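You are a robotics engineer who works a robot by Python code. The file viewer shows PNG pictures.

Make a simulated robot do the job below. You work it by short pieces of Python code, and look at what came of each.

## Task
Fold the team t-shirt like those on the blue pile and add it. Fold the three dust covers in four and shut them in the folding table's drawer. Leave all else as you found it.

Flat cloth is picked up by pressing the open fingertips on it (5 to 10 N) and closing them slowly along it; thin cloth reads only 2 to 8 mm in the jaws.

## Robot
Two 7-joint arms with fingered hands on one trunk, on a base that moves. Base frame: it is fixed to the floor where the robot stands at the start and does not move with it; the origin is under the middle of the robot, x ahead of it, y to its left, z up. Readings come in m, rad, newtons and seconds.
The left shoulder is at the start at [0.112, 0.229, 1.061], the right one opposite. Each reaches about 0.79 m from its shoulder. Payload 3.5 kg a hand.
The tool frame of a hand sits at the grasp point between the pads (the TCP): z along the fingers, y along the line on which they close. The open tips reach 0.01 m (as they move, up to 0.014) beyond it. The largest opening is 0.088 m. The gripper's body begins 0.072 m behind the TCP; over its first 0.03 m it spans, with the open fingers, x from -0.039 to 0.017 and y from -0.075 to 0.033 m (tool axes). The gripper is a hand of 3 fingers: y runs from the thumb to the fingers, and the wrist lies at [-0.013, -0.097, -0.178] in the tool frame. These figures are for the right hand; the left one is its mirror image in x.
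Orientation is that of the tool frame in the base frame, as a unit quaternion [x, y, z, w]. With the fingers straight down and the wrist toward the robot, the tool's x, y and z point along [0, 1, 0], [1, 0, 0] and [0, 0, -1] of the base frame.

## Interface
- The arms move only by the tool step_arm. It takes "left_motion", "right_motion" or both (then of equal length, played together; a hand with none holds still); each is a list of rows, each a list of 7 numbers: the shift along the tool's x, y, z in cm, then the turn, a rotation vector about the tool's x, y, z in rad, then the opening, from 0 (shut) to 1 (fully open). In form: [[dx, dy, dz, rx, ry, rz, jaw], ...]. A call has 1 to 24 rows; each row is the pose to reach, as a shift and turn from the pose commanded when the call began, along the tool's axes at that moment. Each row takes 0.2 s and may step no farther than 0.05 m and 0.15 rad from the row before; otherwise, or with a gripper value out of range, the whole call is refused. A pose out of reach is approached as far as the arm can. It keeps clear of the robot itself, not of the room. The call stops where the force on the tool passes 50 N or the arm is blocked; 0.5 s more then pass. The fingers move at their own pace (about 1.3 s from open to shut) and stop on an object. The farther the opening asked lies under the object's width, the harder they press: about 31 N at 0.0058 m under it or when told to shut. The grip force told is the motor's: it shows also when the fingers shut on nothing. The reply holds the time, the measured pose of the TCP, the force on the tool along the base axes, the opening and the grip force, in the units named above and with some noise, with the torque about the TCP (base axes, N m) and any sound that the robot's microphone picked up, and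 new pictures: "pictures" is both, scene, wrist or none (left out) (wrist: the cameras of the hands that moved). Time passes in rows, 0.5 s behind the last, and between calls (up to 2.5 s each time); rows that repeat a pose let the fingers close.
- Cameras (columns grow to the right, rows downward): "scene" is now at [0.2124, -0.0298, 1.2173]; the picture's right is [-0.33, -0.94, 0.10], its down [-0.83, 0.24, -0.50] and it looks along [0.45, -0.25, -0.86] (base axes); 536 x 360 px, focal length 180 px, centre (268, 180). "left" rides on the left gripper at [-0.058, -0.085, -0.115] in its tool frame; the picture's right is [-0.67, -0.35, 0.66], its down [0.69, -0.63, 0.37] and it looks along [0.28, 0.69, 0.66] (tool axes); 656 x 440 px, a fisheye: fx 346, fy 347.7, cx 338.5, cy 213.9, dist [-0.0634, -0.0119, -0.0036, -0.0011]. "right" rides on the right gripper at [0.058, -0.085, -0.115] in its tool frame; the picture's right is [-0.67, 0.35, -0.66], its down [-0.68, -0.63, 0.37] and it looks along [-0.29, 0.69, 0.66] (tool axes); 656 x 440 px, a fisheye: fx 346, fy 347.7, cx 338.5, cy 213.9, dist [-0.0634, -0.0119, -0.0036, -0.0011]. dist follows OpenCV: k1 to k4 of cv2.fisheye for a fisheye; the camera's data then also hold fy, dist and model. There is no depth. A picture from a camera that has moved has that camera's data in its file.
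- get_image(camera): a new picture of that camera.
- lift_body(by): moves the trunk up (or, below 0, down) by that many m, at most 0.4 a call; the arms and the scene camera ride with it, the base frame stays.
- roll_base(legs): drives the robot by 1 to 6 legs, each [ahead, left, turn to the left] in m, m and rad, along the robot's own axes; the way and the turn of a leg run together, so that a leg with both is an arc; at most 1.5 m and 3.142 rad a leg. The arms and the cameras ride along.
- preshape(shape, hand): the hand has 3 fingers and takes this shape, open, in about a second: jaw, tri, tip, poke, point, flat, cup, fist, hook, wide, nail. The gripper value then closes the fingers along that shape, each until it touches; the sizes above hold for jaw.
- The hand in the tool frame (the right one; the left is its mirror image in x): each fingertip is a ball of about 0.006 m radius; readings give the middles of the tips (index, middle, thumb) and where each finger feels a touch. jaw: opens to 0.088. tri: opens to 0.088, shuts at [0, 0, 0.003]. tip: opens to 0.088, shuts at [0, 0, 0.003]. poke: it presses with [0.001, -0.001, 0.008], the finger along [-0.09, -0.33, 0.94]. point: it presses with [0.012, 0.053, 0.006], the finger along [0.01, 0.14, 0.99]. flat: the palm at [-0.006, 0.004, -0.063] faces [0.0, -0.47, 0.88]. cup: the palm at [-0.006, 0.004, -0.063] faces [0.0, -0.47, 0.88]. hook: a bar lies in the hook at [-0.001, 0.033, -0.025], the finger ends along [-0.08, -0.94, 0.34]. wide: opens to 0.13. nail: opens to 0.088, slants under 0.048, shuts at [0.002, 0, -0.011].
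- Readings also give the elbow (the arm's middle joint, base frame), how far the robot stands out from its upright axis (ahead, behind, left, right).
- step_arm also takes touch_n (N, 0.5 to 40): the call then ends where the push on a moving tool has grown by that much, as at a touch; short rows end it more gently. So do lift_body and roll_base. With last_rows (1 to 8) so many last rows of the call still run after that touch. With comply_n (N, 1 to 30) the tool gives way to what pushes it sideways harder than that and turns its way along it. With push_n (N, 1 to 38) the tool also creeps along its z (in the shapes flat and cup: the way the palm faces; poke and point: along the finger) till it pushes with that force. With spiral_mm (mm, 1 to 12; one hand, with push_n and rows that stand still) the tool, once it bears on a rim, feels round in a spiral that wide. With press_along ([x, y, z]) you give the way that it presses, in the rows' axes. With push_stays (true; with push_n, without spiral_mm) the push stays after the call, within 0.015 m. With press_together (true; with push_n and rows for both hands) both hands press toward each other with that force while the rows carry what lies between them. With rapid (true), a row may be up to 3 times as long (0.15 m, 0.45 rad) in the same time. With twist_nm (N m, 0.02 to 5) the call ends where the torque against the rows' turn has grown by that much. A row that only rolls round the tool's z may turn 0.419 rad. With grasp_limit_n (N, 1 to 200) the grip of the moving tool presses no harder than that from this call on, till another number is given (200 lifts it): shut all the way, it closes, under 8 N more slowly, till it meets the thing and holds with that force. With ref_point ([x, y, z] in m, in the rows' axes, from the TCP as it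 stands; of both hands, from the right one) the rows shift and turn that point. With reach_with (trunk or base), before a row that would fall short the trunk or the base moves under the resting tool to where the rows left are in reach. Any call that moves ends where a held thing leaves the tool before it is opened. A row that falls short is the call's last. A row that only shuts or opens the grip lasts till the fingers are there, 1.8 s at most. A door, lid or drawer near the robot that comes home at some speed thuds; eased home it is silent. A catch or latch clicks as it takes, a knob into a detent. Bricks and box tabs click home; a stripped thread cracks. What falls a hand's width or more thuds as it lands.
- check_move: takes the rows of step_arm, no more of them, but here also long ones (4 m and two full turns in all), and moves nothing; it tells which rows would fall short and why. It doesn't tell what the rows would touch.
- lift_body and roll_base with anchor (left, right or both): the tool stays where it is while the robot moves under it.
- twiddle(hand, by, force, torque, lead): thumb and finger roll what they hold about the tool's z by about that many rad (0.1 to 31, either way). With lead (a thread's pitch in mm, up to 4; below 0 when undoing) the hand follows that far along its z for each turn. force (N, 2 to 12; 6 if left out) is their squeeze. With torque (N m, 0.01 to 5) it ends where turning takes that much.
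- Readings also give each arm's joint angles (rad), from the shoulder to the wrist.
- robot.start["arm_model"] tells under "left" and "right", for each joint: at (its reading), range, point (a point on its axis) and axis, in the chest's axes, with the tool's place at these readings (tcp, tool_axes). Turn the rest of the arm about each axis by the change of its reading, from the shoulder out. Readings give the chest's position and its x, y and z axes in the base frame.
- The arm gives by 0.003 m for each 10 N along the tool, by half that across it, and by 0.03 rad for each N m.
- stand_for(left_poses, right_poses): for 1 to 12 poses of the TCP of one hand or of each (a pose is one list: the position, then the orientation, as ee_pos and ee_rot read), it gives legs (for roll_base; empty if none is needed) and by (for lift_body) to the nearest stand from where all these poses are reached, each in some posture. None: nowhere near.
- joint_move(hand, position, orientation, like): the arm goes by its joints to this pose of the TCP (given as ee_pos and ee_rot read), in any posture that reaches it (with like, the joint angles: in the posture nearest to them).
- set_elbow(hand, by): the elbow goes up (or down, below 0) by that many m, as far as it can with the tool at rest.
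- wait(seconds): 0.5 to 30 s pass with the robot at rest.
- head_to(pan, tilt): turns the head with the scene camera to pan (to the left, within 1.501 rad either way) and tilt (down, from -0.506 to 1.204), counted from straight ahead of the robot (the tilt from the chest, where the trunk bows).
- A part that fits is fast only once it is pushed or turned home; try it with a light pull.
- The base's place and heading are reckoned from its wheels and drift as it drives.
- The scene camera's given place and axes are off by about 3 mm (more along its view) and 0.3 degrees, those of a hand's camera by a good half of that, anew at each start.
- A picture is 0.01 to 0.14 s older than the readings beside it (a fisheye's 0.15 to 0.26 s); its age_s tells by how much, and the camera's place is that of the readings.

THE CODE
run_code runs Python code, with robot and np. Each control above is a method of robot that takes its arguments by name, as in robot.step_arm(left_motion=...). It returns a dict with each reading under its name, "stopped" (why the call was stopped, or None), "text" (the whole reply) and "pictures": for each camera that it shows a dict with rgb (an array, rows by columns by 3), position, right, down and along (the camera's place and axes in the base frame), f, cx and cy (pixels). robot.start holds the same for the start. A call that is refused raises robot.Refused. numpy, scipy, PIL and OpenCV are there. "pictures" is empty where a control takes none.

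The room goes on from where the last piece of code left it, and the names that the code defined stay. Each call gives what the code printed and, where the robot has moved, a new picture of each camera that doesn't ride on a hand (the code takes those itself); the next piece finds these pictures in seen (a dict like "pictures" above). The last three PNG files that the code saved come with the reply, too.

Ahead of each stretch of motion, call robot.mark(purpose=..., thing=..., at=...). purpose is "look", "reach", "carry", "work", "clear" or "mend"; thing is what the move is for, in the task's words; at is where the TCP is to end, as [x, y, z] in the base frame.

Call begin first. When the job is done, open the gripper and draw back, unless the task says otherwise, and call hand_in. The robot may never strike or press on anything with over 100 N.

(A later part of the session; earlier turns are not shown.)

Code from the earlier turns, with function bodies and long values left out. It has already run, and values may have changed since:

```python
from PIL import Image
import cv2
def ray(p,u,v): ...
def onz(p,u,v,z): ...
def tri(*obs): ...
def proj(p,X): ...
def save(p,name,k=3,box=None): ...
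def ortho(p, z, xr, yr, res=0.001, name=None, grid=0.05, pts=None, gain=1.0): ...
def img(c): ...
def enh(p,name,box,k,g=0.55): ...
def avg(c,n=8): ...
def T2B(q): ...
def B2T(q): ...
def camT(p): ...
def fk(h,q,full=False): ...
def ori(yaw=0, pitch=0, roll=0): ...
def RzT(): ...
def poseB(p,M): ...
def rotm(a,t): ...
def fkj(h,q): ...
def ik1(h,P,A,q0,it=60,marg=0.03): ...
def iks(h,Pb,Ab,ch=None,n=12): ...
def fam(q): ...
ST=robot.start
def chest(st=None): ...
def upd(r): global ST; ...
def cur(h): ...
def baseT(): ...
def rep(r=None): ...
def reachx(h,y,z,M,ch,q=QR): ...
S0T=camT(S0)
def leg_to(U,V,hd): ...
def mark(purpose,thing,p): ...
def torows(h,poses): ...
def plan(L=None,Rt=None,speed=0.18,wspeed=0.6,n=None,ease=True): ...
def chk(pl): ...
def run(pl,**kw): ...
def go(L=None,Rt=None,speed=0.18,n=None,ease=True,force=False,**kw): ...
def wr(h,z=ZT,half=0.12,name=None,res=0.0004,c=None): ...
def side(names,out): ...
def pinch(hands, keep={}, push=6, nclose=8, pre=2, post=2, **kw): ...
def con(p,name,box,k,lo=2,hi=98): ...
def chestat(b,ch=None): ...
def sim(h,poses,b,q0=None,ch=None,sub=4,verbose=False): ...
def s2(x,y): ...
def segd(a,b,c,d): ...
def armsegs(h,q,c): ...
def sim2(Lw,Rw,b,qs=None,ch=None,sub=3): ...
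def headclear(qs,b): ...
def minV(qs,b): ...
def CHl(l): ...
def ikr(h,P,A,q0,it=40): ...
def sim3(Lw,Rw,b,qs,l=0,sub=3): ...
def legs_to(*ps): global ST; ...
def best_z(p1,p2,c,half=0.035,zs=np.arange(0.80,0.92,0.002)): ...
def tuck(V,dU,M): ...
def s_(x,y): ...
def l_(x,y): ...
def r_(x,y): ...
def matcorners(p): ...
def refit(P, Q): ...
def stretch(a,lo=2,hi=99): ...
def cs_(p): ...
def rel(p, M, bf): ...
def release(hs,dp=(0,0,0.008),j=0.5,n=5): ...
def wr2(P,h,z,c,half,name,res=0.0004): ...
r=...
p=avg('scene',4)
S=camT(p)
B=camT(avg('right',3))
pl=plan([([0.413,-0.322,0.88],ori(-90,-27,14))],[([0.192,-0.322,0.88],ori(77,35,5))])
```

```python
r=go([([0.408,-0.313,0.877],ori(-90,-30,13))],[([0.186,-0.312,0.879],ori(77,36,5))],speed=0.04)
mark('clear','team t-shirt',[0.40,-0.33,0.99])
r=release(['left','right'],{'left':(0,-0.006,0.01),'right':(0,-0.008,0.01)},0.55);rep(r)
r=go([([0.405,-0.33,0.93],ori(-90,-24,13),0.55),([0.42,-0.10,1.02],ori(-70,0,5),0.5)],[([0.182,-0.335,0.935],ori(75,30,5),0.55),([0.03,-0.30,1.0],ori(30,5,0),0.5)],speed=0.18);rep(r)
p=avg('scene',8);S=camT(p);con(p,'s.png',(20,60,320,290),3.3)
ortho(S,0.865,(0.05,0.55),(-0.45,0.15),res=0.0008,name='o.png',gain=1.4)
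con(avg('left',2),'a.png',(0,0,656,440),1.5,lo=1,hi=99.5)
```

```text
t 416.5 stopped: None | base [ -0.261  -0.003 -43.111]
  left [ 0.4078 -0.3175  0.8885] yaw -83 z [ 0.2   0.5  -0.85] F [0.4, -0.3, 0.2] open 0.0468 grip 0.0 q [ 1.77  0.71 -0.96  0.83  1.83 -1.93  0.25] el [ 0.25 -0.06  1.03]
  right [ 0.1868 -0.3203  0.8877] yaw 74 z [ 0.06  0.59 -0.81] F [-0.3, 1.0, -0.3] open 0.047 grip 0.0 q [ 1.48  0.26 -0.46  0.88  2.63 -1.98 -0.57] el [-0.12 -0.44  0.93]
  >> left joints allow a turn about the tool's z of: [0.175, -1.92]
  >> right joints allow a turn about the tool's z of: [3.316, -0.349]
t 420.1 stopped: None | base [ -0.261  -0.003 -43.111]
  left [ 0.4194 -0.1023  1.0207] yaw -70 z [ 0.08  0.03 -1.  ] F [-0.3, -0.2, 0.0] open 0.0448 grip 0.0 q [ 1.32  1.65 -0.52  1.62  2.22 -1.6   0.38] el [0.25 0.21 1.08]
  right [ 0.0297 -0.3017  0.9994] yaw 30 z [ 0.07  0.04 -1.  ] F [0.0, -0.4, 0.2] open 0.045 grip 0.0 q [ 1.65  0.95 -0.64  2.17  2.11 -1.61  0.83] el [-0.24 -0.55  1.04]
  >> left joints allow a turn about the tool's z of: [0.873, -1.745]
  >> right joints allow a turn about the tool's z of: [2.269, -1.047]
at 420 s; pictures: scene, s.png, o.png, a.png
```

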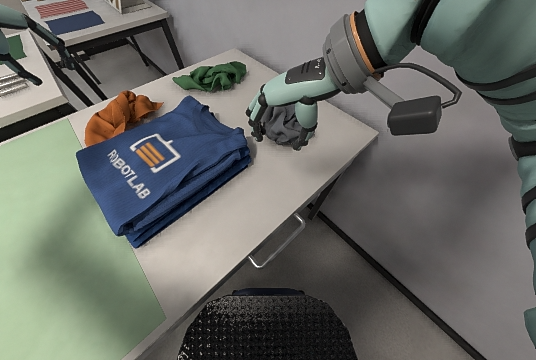

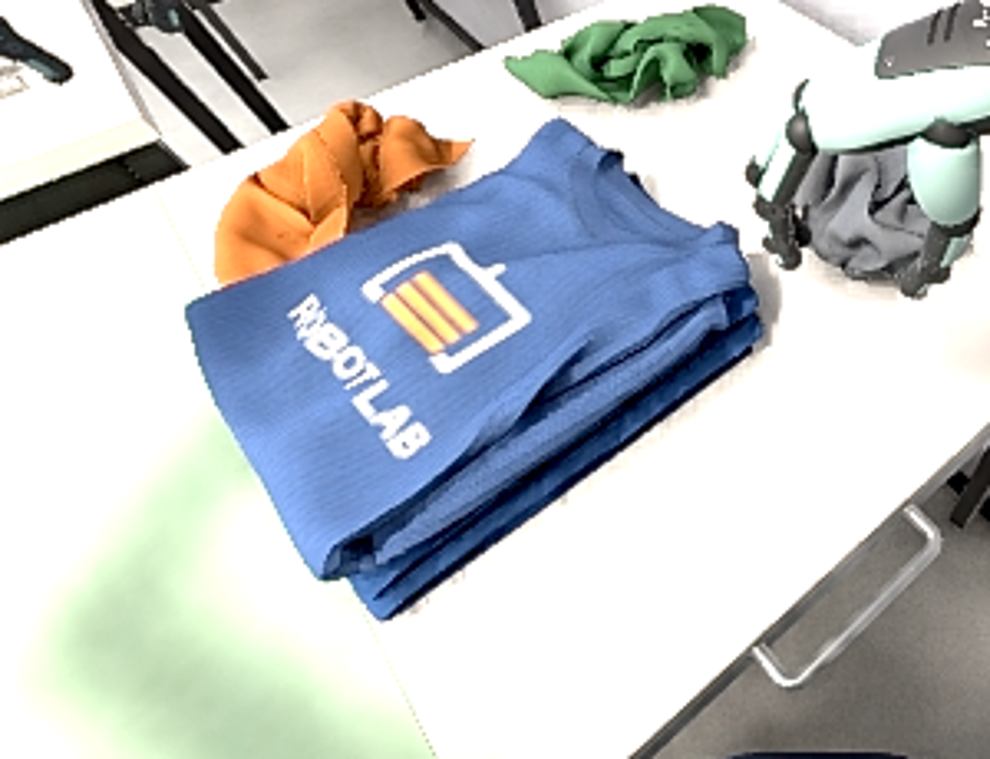

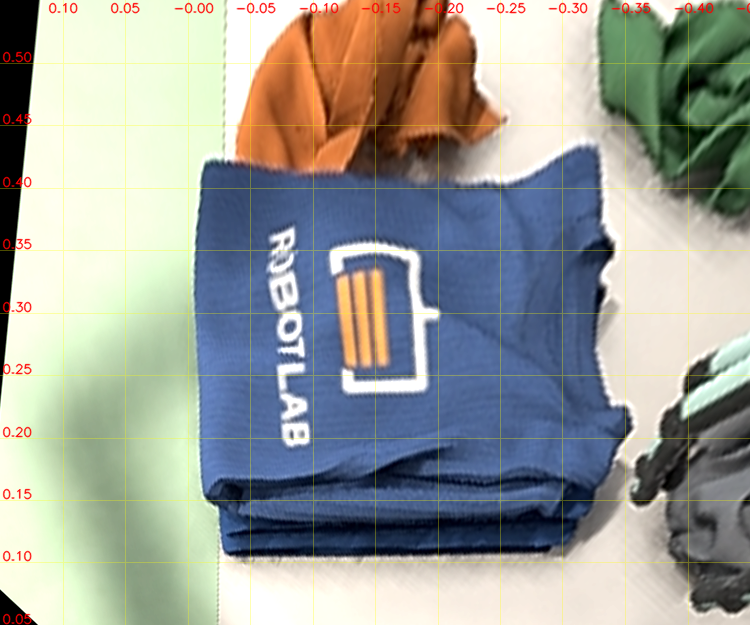

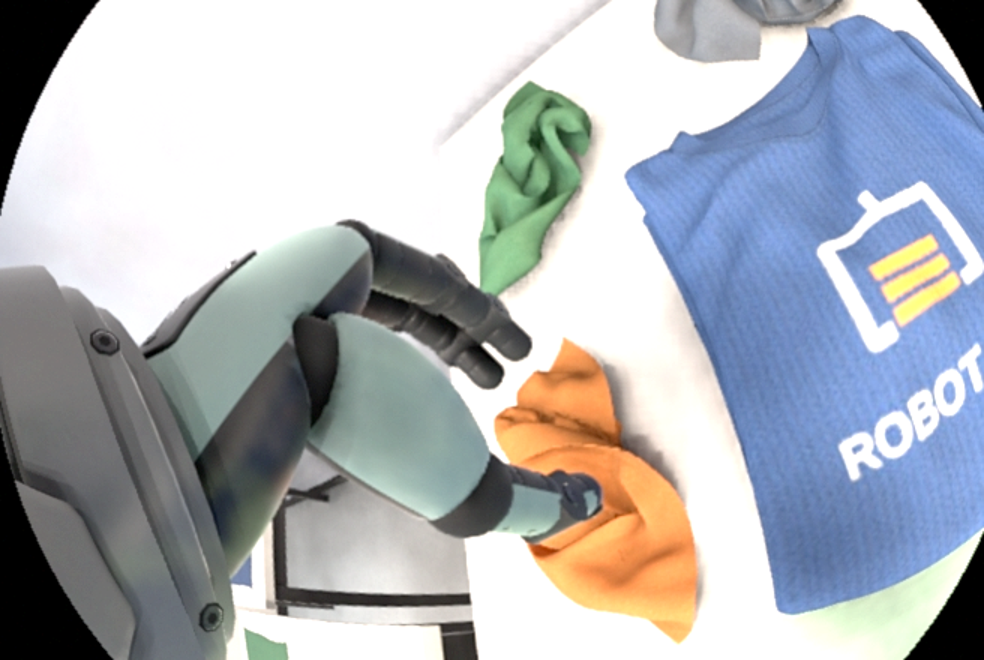

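```python
A=camT(avg('left',8));B=camT(avg('right',8))
for c in [(0.30,-0.15),(0.33,-0.08),(0.24,-0.085),(0.29,-0.29),(0.36,-0.14)]:
    print(c,best_z(A,S,c,0.025),best_z(B,S,c,0.025))
ortho(A,0.865,(0.1,0.75),(-0.70,0.1),res=0.0008,name='o.png',gain=0.95)
save(B,'r.png',1.5);save(S,'s.png',5,(70,45,330,165))
```

```text
(0.3, -0.15) (0.888, 0.51) (0.874, 0.79)
(0.33, -0.08) (0.862, 0.61) (0.866, 0.79)
(0.24, -0.085) (0.802, 0.36) (0.856, 0.83)
(0.29, -0.29) (0.812, 0.38) (0.918, 0.5)
(0.36, -0.14) (0.882, 0.64) (0.876, 0.97)
at 420 s; pictures: o.png, r.png, s.png
```

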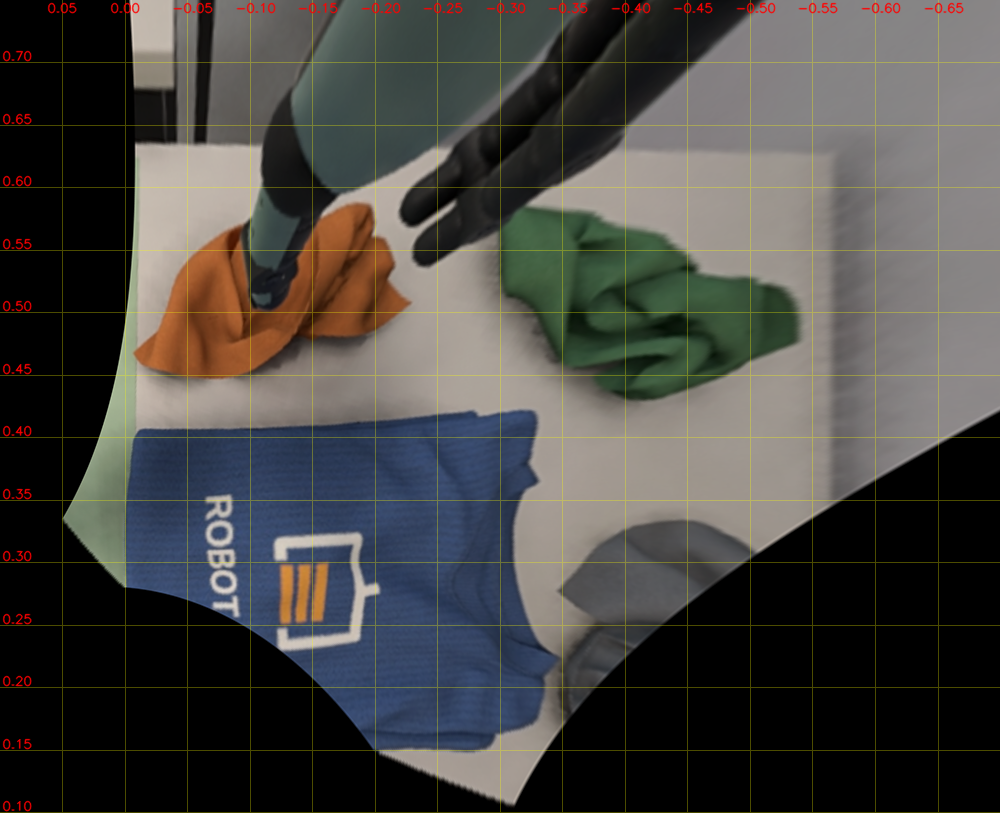

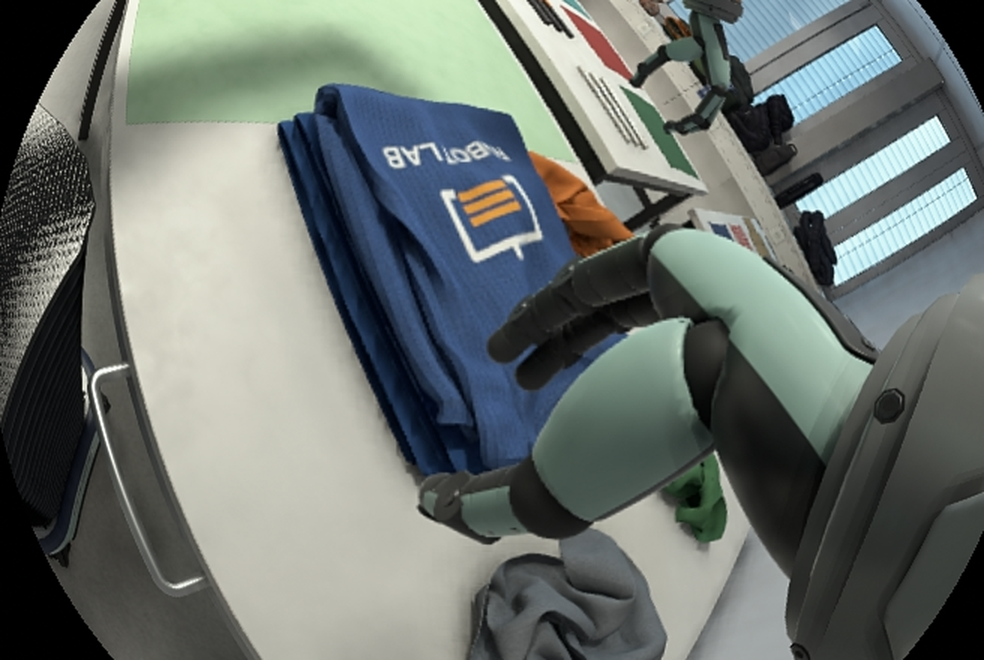

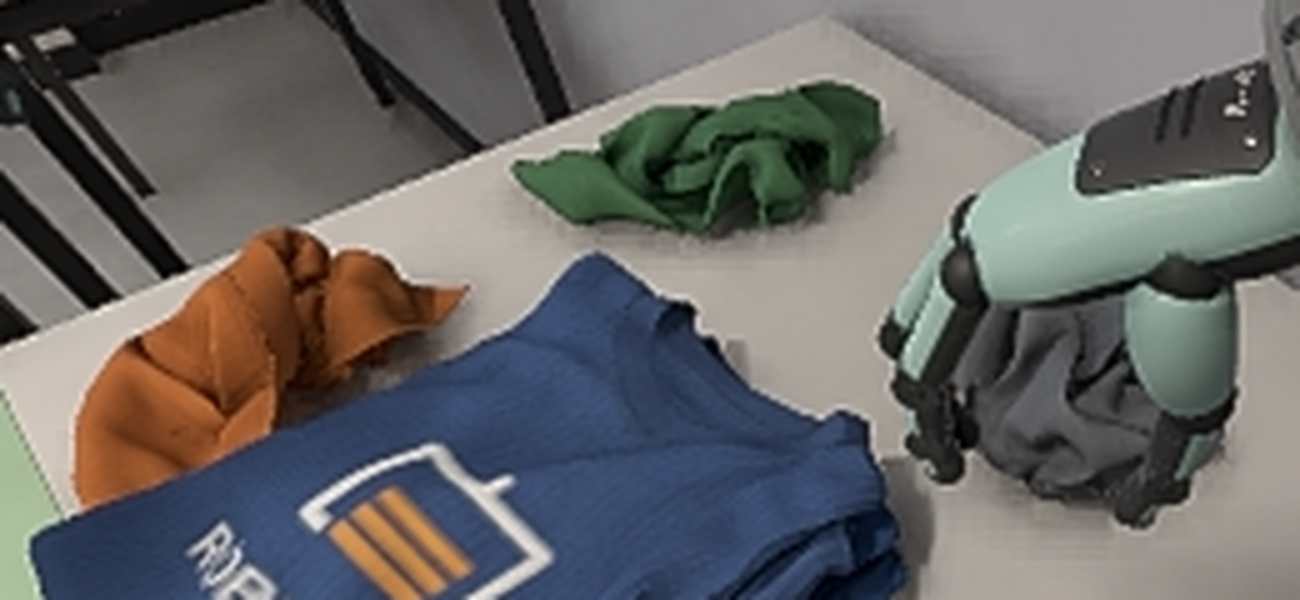

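```python
A=camT(avg('left',12));S=camT(avg('scene',16))
save(A,'a.png',5,(300,200,500,440))
save(S,'s.png',11,(75,80,175,155))
save(A,'b.png',6,(300,40,420,210))
```

```text
at 420 s; pictures: a.png, s.png, b.png
```

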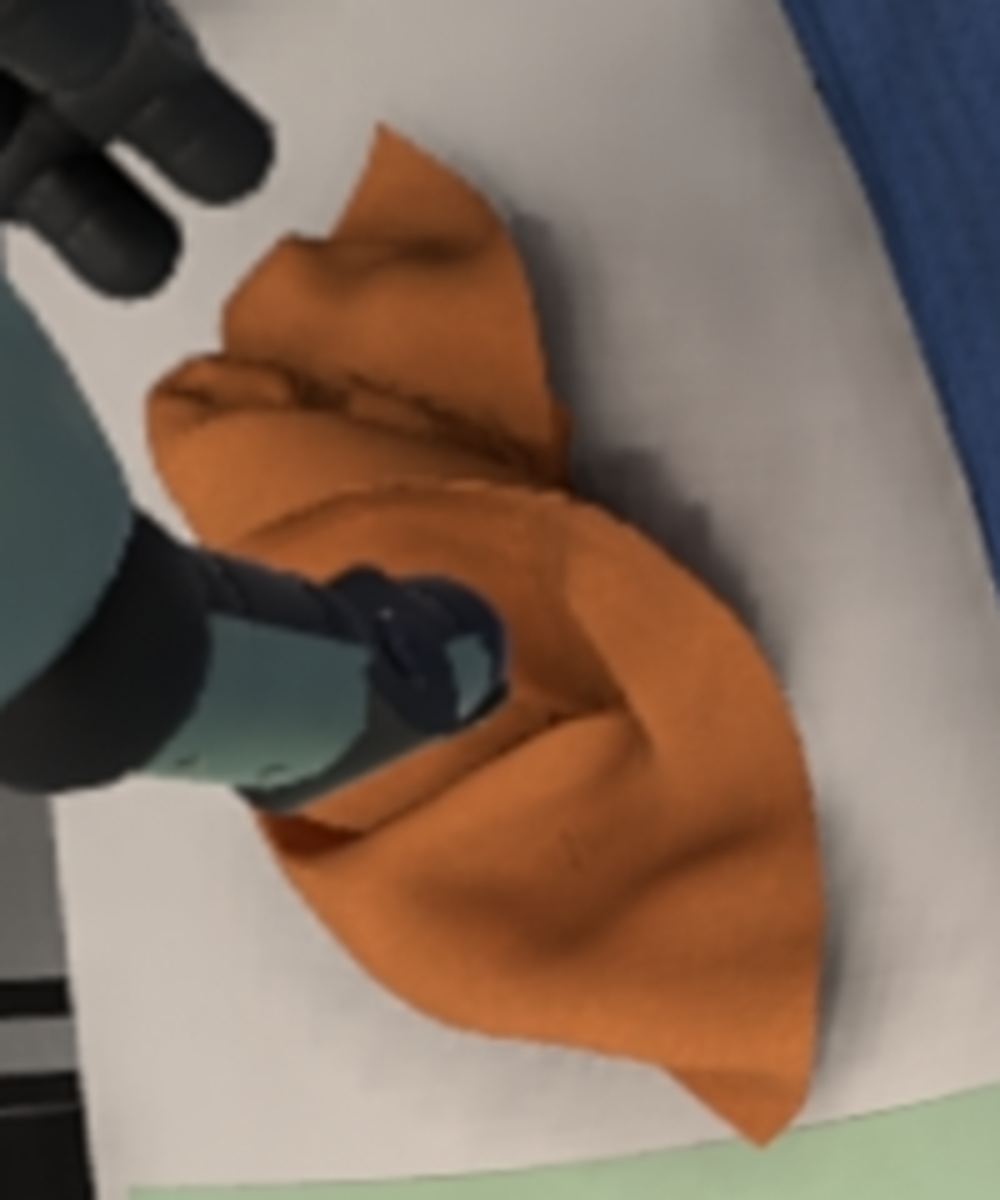

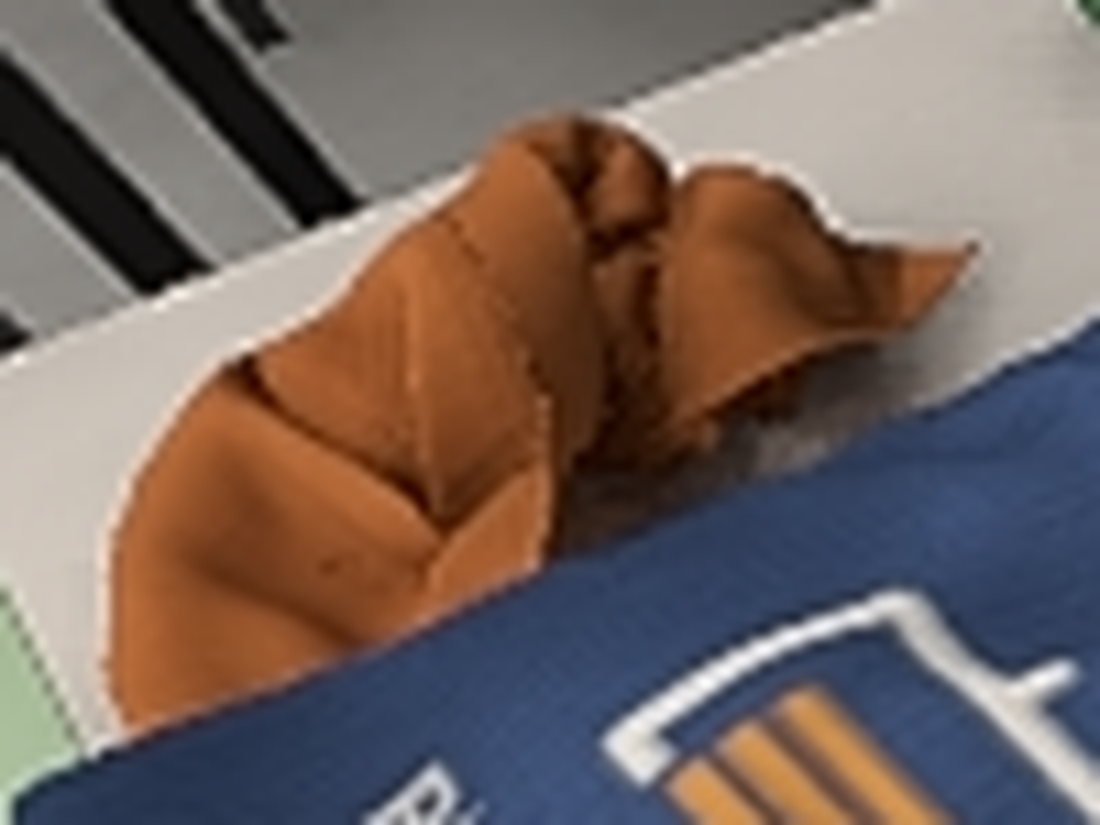

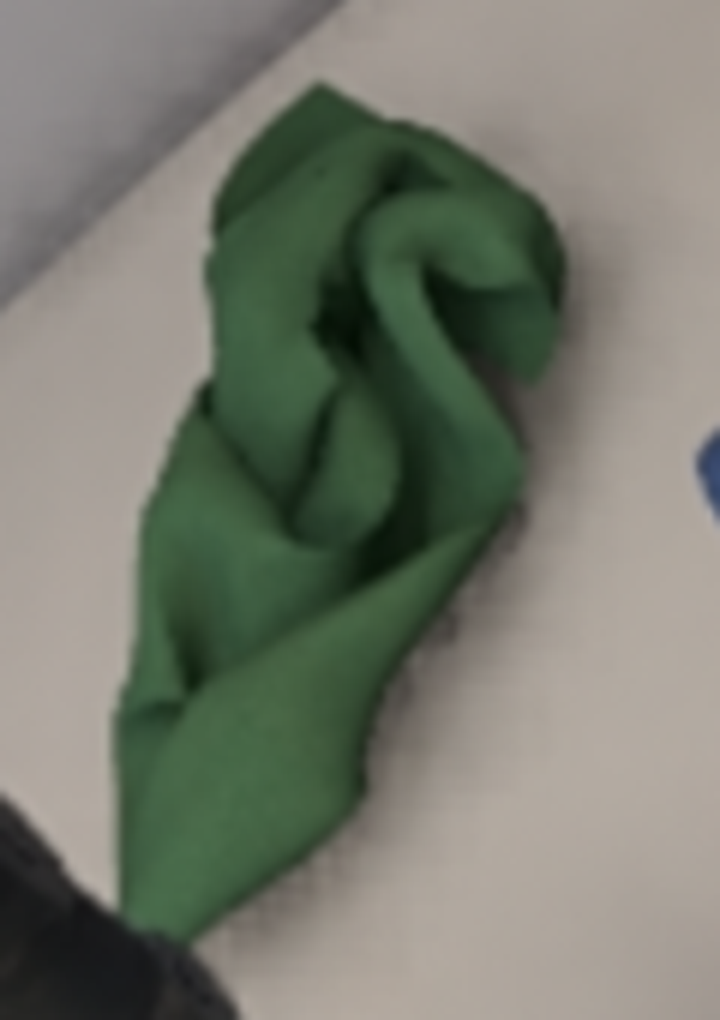

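```python
print(tri((A,300+765/5,200+1145/5),(S0T,0,0)) if False else '', onz(A,300+765/5,200+1145/5,0.804).round(3), tri((A,300+382/5,200+125/5),(S,75+980/11,80+243/11)))
mark('reach','orange dust cover',[0.515,-0.02,0.90])
r=go([([0.49,-0.01,0.96],ori(-62),0.45),([0.505,0.0,0.89],ori(-58),0.42)],None,speed=0.16);rep(r)
A=camT(avg('left',6));save(A,'l.png',1.8)
Pp,M=cur('left');tips=[Pp+M@np.array(t) for t in ST['left_fingertips']]
ortho(A,0.805,(0.42,0.74),(-0.32,0.08),res=0.0005,name='a.png',grid=0.02,pts=tips)
```

```text
[0.499 0.003 0.804] (array([ 0.5506, -0.2718,  0.803 ]), [0.0021, 0.0021])
t 422.0 stopped: None | base [ -0.261  -0.003 -43.111]
  left [ 0.5067 -0.0012  0.8909] yaw -58 z [ 0.  0. -1.] F [0.4, 0.7, -0.1] open 0.0369 grip 0.0 q [ 0.88  1.8  -0.62  1.41  2.31 -1.07 -0.09] el [0.23 0.26 1.08]
  right [ 0.029  -0.3012  1.001 ] yaw 30 z [ 0.08  0.04 -1.  ] F [0.0, 0.1, -0.3] open 0.045 grip 0.0 q [ 1.64  0.94 -0.62  2.17  2.12 -1.63  0.84] el [-0.24 -0.54  1.03]
  >> left joints allow a turn about the tool's z of: [1.047, -2.094]
at 422 s; pictures: scene, l.png, a.png
```

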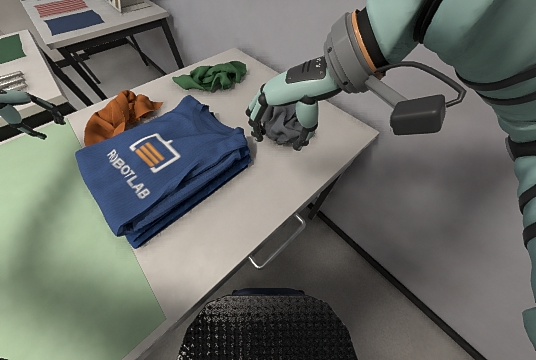

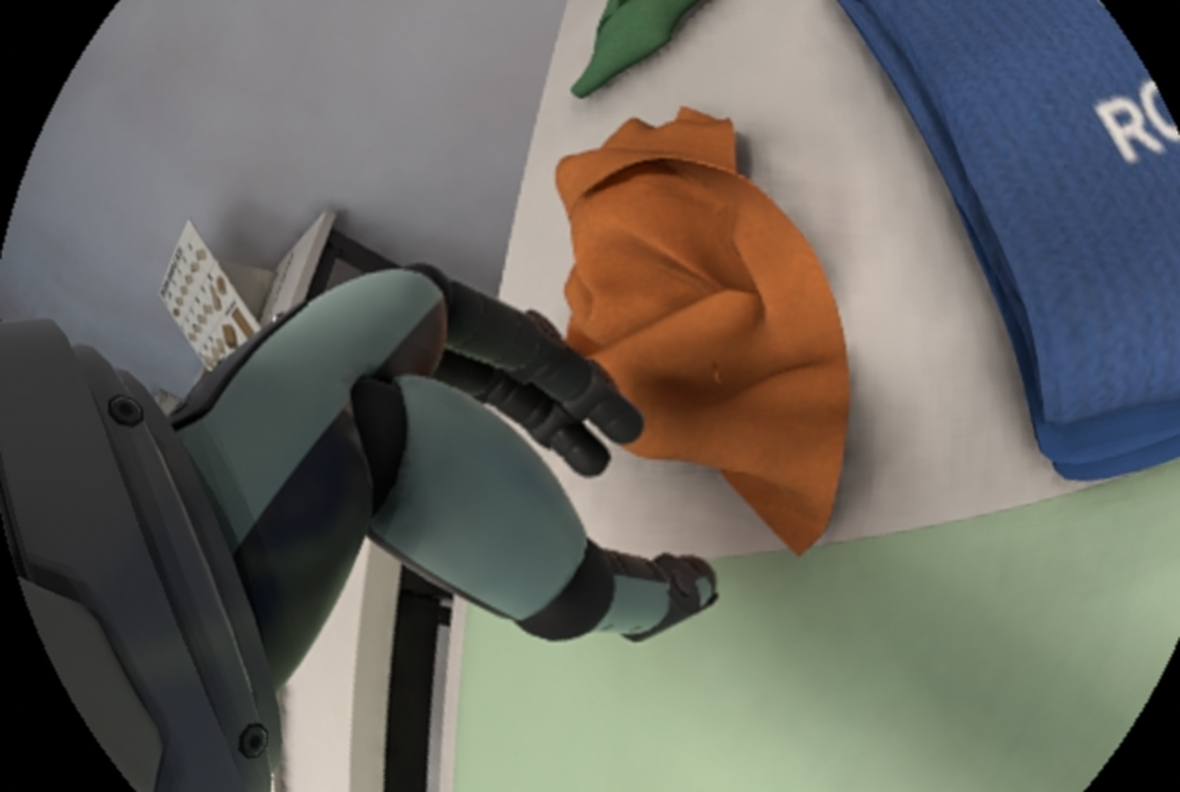

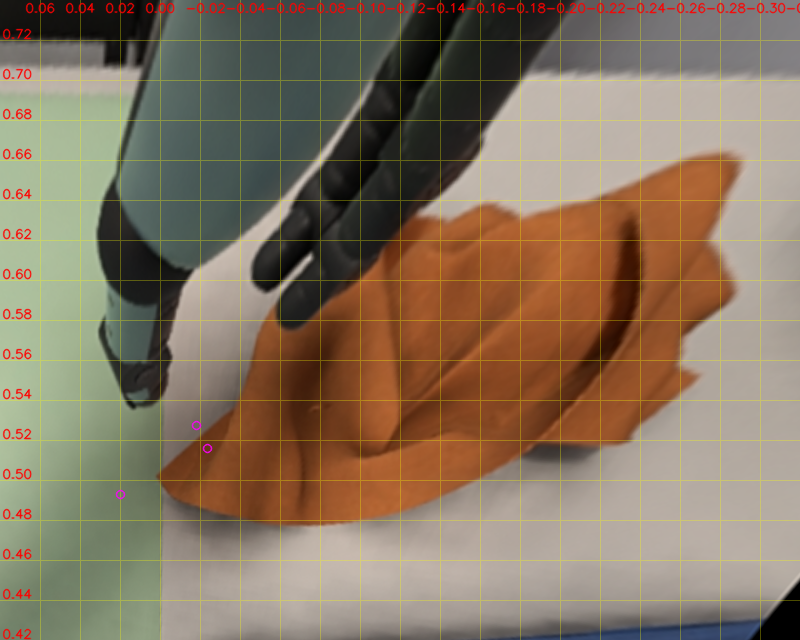

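```python
r=go([([0.504,-0.024,0.85],ori(-78),0.42),([0.505,-0.027,0.814],ori(-80),0.42)],None,speed=0.1)
r=pinch(['left'],{},push=6,nclose=7,pre=3);rep(r);print(ST['left_fingertips'])
save(img('left'),'l.png',2,(200,100,560,440))
```

```text
t 428.8 stopped: None | base [ -0.261  -0.003 -43.111]
  left [ 0.5029 -0.0251  0.8075] yaw -80 z [ 0.   -0.01 -1.  ] F [1.0, 0.1, 8.2] open 0.0035 grip 31.8 q [ 0.84  1.53 -0.56  1.22  2.41 -1.22 -0.55] el [0.25 0.23 1.01]
  right [ 0.0275 -0.3008  1.    ] yaw 30 z [ 0.08  0.04 -1.  ] F [-0.4, 0.5, -0.2] open 0.045 grip 0.0 q [ 1.64  0.93 -0.62  2.17  2.12 -1.63  0.84] el [-0.24 -0.54  1.03]
  >> left joints allow a turn about the tool's z of: [0.873, -2.443]
[[-0.0046, 0.0059, 0.0015], [0.009, 0.0052, 0.0015], [-0.0014, -0.0015, 0.0]]
at 429 s; pictures: scene, l.png
```

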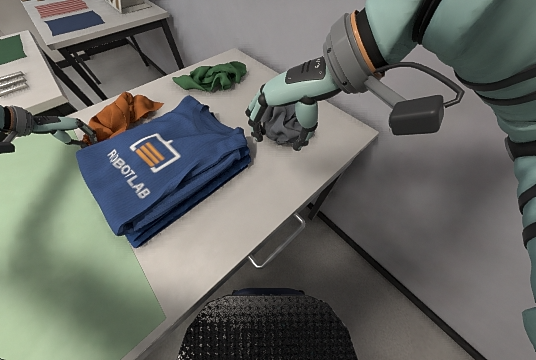

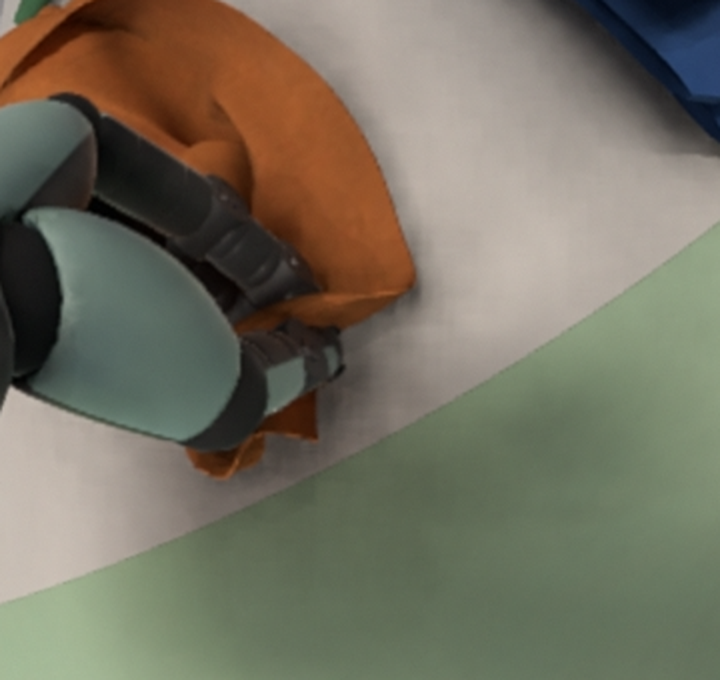

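```python
mark('carry','orange dust cover',[0.47,0.17,1.28])
r=go([([0.51,-0.02,0.92],ori(-76,5)),([0.51,0.06,1.12],ori(-55,20)),([0.47,0.17,1.28],ori(-30,40))],None,speed=0.22);rep(r)
r=upd(robot.head_to(pan=0.75,tilt=0.45))
p=avg('scene',3);save(p,'s.png',2)
save(img('left'),'l.png',1.3);save(img('right'),'r.png',1.3)
```

```text
t 432.4 stopped: None | base [ -0.261  -0.003 -43.111]
  left [0.4685 0.167  1.282 ] yaw -30 z [ 0.55 -0.32 -0.77] F [-0.6, -0.3, -0.8] open 0.0014 grip 31.4 q [ 1.54  2.31 -0.68  1.3   2.35 -1.15  0.19] el [0.11 0.32 1.16]
  right [ 0.0286 -0.3019  1.0012] yaw 30 z [ 0.07  0.04 -1.  ] F [0.3, -0.7, -0.6] open 0.045 grip 0.0 q [ 1.64  0.93 -0.62  2.17  2.11 -1.63  0.83] el [-0.24 -0.55  1.03]
  >> left joints allow a turn about the tool's z of: [0.524, -2.094]
at 438 s; pictures: scene, s.png, l.png, r.png
```

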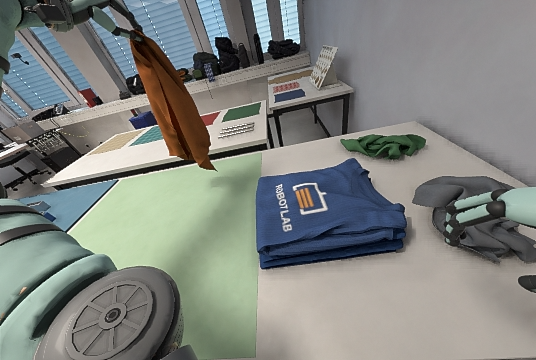

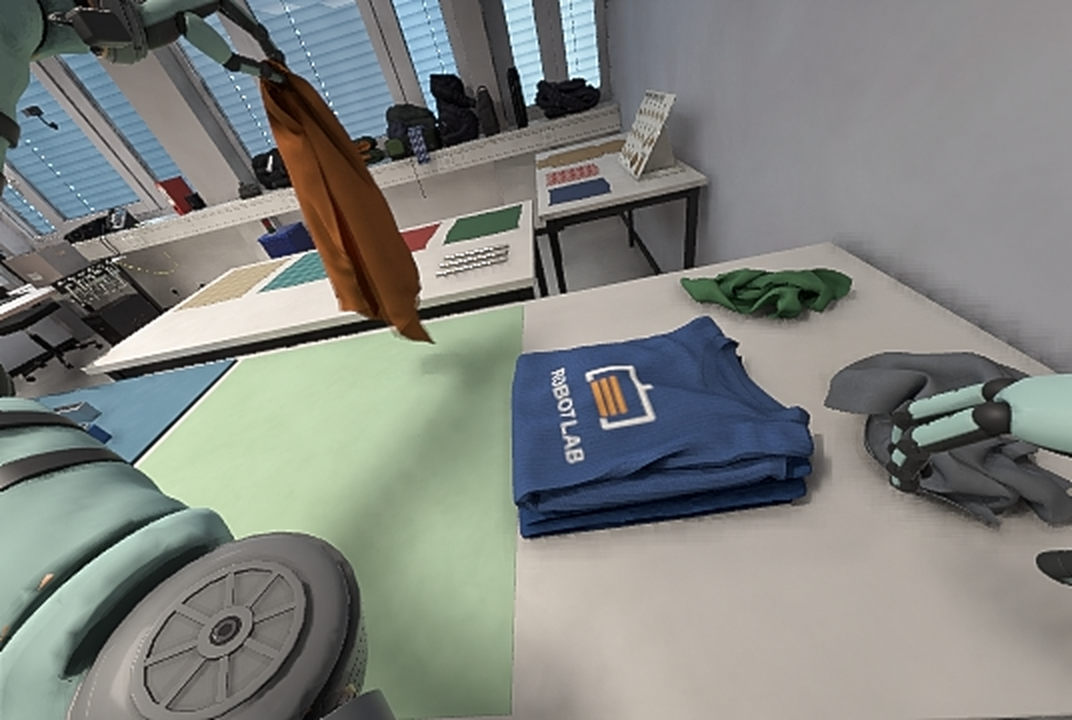

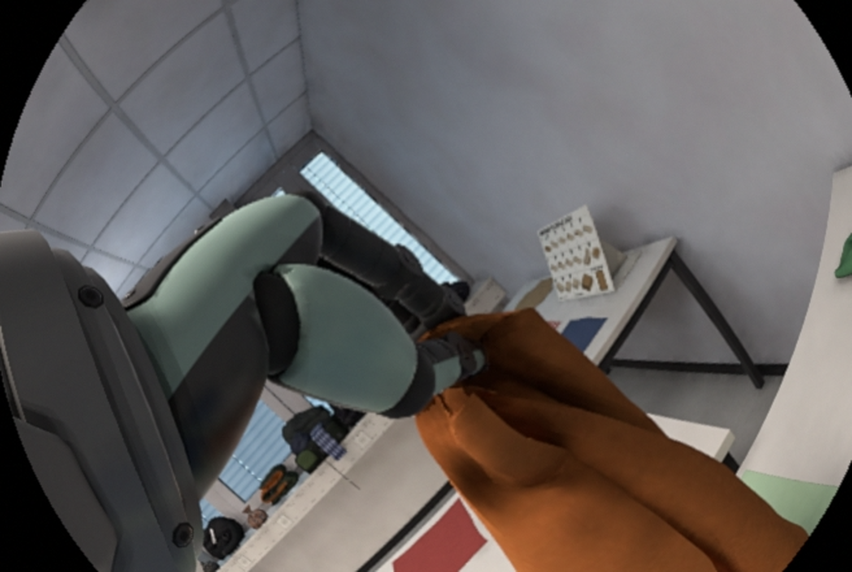

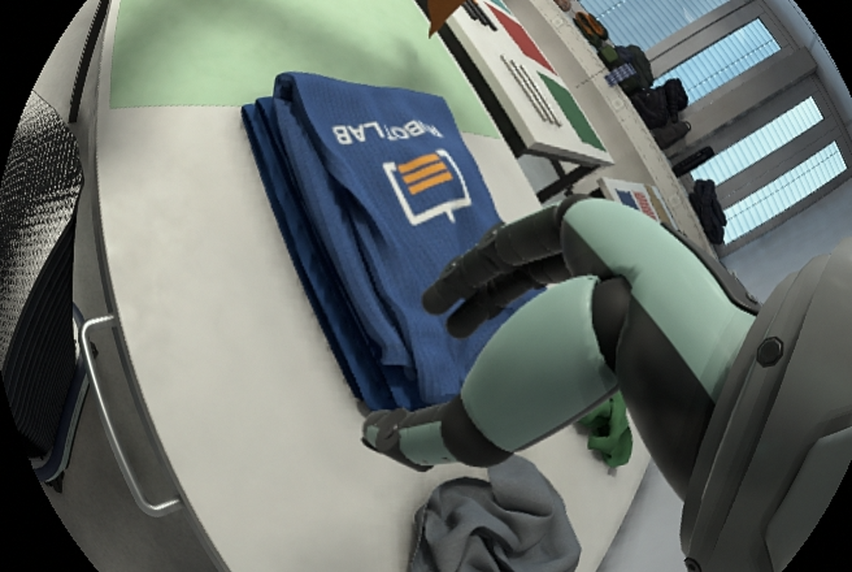

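```python
S=camT(avg('scene',10));B=camT(avg('right',4))
x,e=tri((S,433/2,343/2),(B,430/1.3,38/1.3));print(x,e,np.linalg.norm(x-cur('left')[0]))
enh(S,'s.png',(115,15,245,185),6,g=0.6)
```

```text
[0.5295 0.168  0.8536] [0.0028, 0.0028] 0.4332656088384418
at 438 s; pictures: s.png
```

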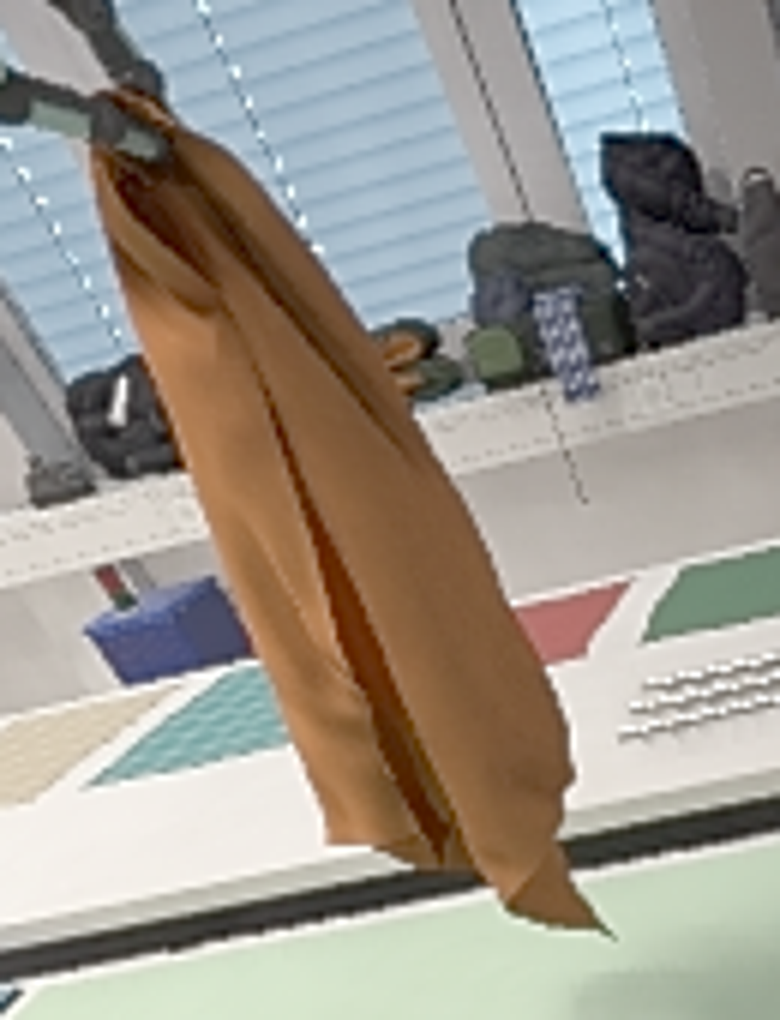

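```python
def upright(p,c,name,half=0.15,zr=None,res=0.0006,g=0.65,pts=None,n=None):
    # vertical plane through c facing the camera
    d=np.array(c,float)-p['position'] if n is None else np.array(n,float);d[2]=0;d/=np.linalg.norm(d);e=np.array([d[1],-d[0],0])
    zr=zr or (c[2]-0.55,c[2]+0.04);zs=np.arange(zr[1],zr[0],-res);xs=np.arange(-half,half,res)
    Z,X=np.meshgrid(zs,xs,indexing='ij');P=np.array([c[0],c[1],0])+X[...,None]*e+Z[...,None]*np.array([0,0,1.])
    u,v=proj(p,P);im=cv2.remap(p['rgb'],u.astype(np.float32),v.astype(np.float32),cv2.INTER_CUBIC)
    im=((im/255.)**g*255).astype(np.uint8)
    for z in np.arange(np.ceil(zr[0]/0.05)*0.05,zr[1],0.05):
        r_=int((zr[1]-z)/res);cv2.line(im,(0,r_),(25,r_),(255,255,0),1);cv2.putText(im,f'{z:.2f}',(2,r_-2),0,0.42,(255,0,0),1,cv2.LINE_AA)
    for x in np.arange(-half+0.05,half,0.05):
        c_=int((x+half)/res);cv2.line(im,(c_,0),(c_,20),(255,255,0),1);cv2.putText(im,f'{x:.2f}',(c_-15,32),0,0.42,(255,0,0),1,cv2.LINE_AA)
    Image.fromarray(im).save(name);return e
c=cur('left')[0]+[0.03,0,0]
print(upright(S,c,'a.jpg',zr=(0.8,1.32)));A=camT(avg('left',4));print(upright(A,c,'b.jpg',zr=(0.8,1.32)));side(['a.jpg','b.jpg'],'a.png')
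```

```text
[ 0.4416 -0.8972  0.    ]
[-0.1014 -0.9948  0.    ]
at 438 s; pictures: a.png
```

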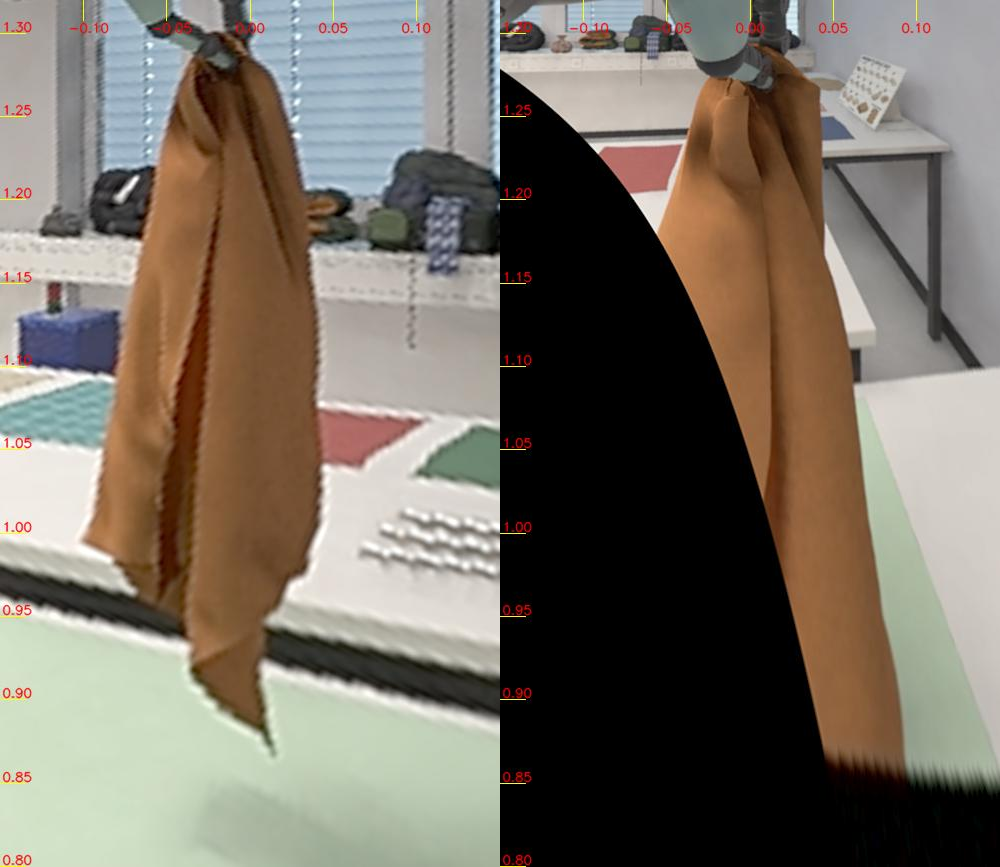

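```python
mark('carry','orange dust cover',[0.33,0.55,0.87])
r=upd(robot.roll_base(legs=legs_to((-0.265,0.30,0)),anchor='left'));rep(r)
r=upd(robot.head_to(pan=0.0,tilt=0.6))
S=camT(avg('scene',8));B=camT(avg('right',3))
c=cur('left')[0]+[0.02,0,0]
upright(S,c,'a.jpg',zr=(0.8,1.32));upright(B,c,'b.jpg',zr=(0.8,1.32));side(['a.jpg','b.jpg'],'a.png');save(S,'s.png',2)
```

```text
t 440.0 stopped: None | base [ -0.25    0.043 -36.694]
  left [0.4682 0.1664 1.284 ] yaw -30 z [ 0.56 -0.32 -0.76] F [0.2, -0.3, -0.8] open 0.0014 grip 30.9 q [ 1.3   2.15 -0.34  1.43  2.14 -1.1   0.44] el [0.13 0.38 1.16]
  right [ 0.074  -0.2233  1.0001] yaw 36 z [ 0.07  0.05 -1.  ] F [0.0, 0.4, -0.7] open 0.045 grip 0.0 q [ 1.64  0.94 -0.62  2.17  2.12 -1.62  0.83] el [-0.17 -0.5   1.03]
  >> cut short: leg 1
at 443 s; pictures: scene, a.png, s.png
```

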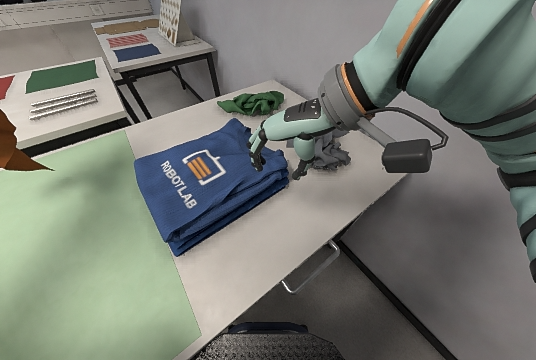

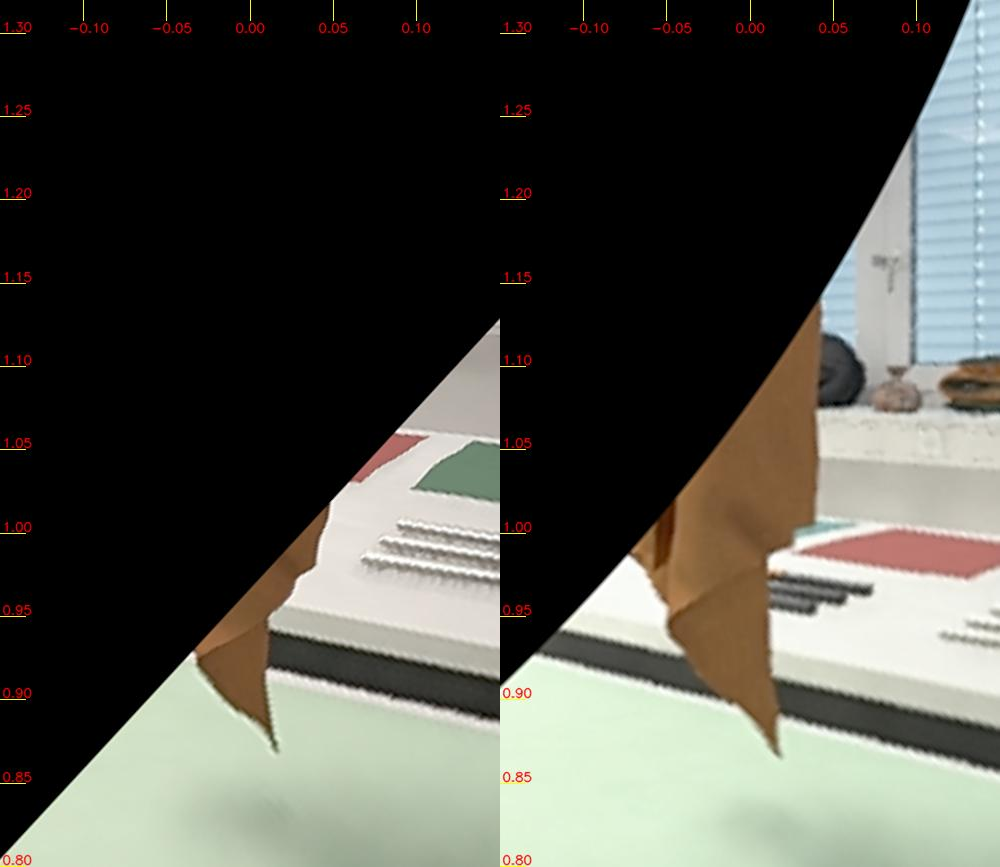

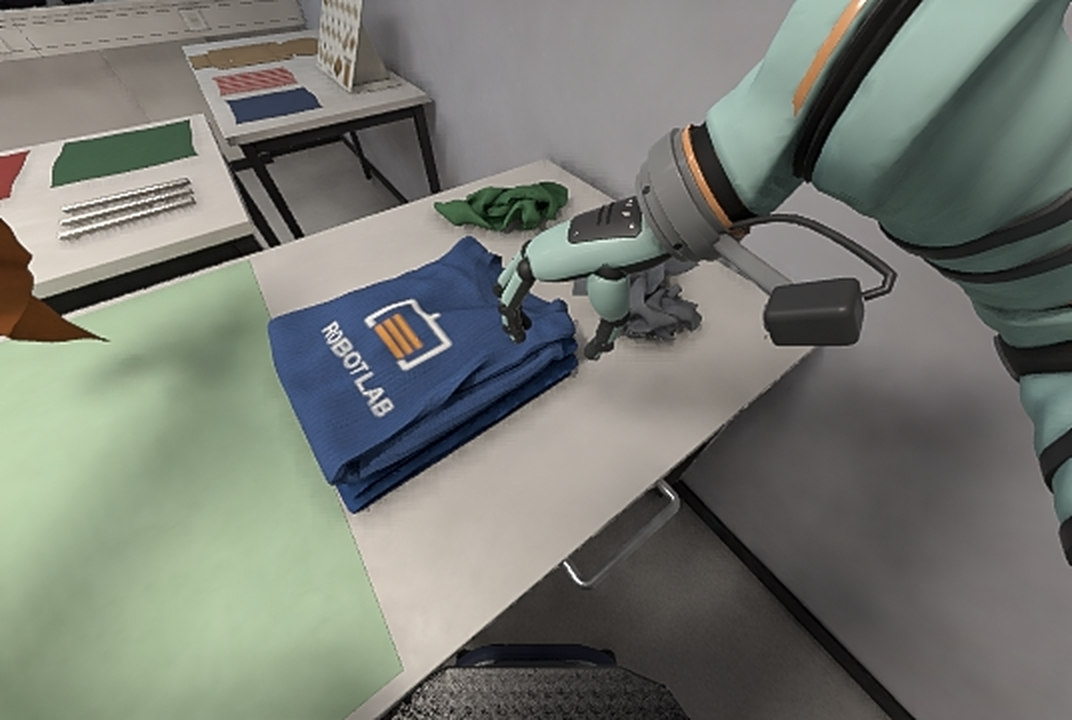

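```python
print(r['text'][-900:])
def legpath(legs,b=None):
    b=np.array(baseT() if b is None else b,float);out=[]
    for a,l,t in legs:
        for i in range(20):
            h=np.radians(b[2])+t/40
            b=b+[(a*np.cos(h)-l*np.sin(h))/20,(a*np.sin(h)+l*np.cos(h))/20,np.degrees(t)/20];out.append(b.copy())
    return np.array(out)
def plate_margin(legs,b=None):
    P=legpath(legs,b);h=np.radians(P[:,2]);m=9
    for x,y in((0.19,0.15),(0.19,-0.15)):
        U=P[:,0]+x*np.cos(h)-y*np.sin(h);V=P[:,1]+x*np.sin(h)+y*np.cos(h)
        lim=np.where((V<-0.15)&(V>-0.36),-0.047,-0.012);m=min(m,(lim-U)[2:].min())
    return round(float(m),3)
for ls in [legs_to((-0.265,0.30,0)),legs_to((-0.30,0.14,-22),(-0.265,0.30,0))]:
    print(np.round(ls,3),plate_margin(ls))
q0={h:np.array(ST[h+'_joint angles']) for h in('left','right')}
for b in [(-0.30,0.14,-22),(-0.28,0.22,-10),(-0.265,0.30,0)]:
    print(b,sim('left',[(cur('left')[0],cur('left')[1])],b,q0['left'],CHl(-0.01),verbose=True))
```

```text
.0047, 0.006, 0.0027], [0.0053, 0.0032, 0.0017], [-0.0033, -0.0007, -0.0001]]
left_joint angles: [1.299, 2.154, -0.349, 1.431, 2.143, -1.1, 0.433]
left_elbow: [0.7195, 0.2727, 1.1636]
right_ee_pos: [0.5398, -0.3067, 1.0002]
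right_ee_rot: [0.546, 0.837, 0.035, 0.023]
right_force: [-0.7, 0.1, -0.3]
right_torque: [0.05, 0.0, -0.01]
right_opening: 0.045
right_gripper_force: 0.0
right_shape: jaw
right_fingertips: [[0.0052, 0.0278, 0.0031], [-0.0089, 0.0281, 0.0031], [-0.0004, -0.0293, 0.0027]]
right_joint angles: [1.637, 0.934, -0.625, 2.173, 2.114, -1.627, 0.836]
right_elbow: [0.2437, -0.5192, 1.0362]
trunk travel left (down, up): [-0.112, 0.342]
robot x, y, heading: [0.2798, 0.022, -0.859]
stands out: [0.521, 0.261, 0.586, 0.451]
chest position: [0.3217, -0.0272, 1.0226]
chest axes: [[0.6223, -0.7204, -0.3063], [0.7565, 0.654, -0.0012], [0.2012, -0.231, 0.9519]]
head pan, tilt: [0.0, 0.599]
[[-0.097  0.244  0.642]] -0.012
[[-0.091  0.061  0.258]
 [ 0.004  0.165  0.384]] 0.003
     0.007 [-0.67  2.54  1.57  0.94  1.92 -0.89  0.44] [0.11 0.41 1.19]
(-0.3, 0.14, -22) (np.float64(0.007), np.float64(1.19))
     0.171 [-0.62  2.54  1.48  1.21  1.49 -0.63  0.96] [0.08 0.57 1.17]
(-0.28, 0.22, -10) (np.float64(0.171), np.float64(1.17))
     0.306 [-0.6   2.54  1.51  1.42  1.19 -0.57  1.31] [0.02 0.71 1.17]
(-0.265, 0.3, 0) (np.float64(0.306), np.float64(1.17))
at 443 s; pictures: none, as the robot has not moved
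```

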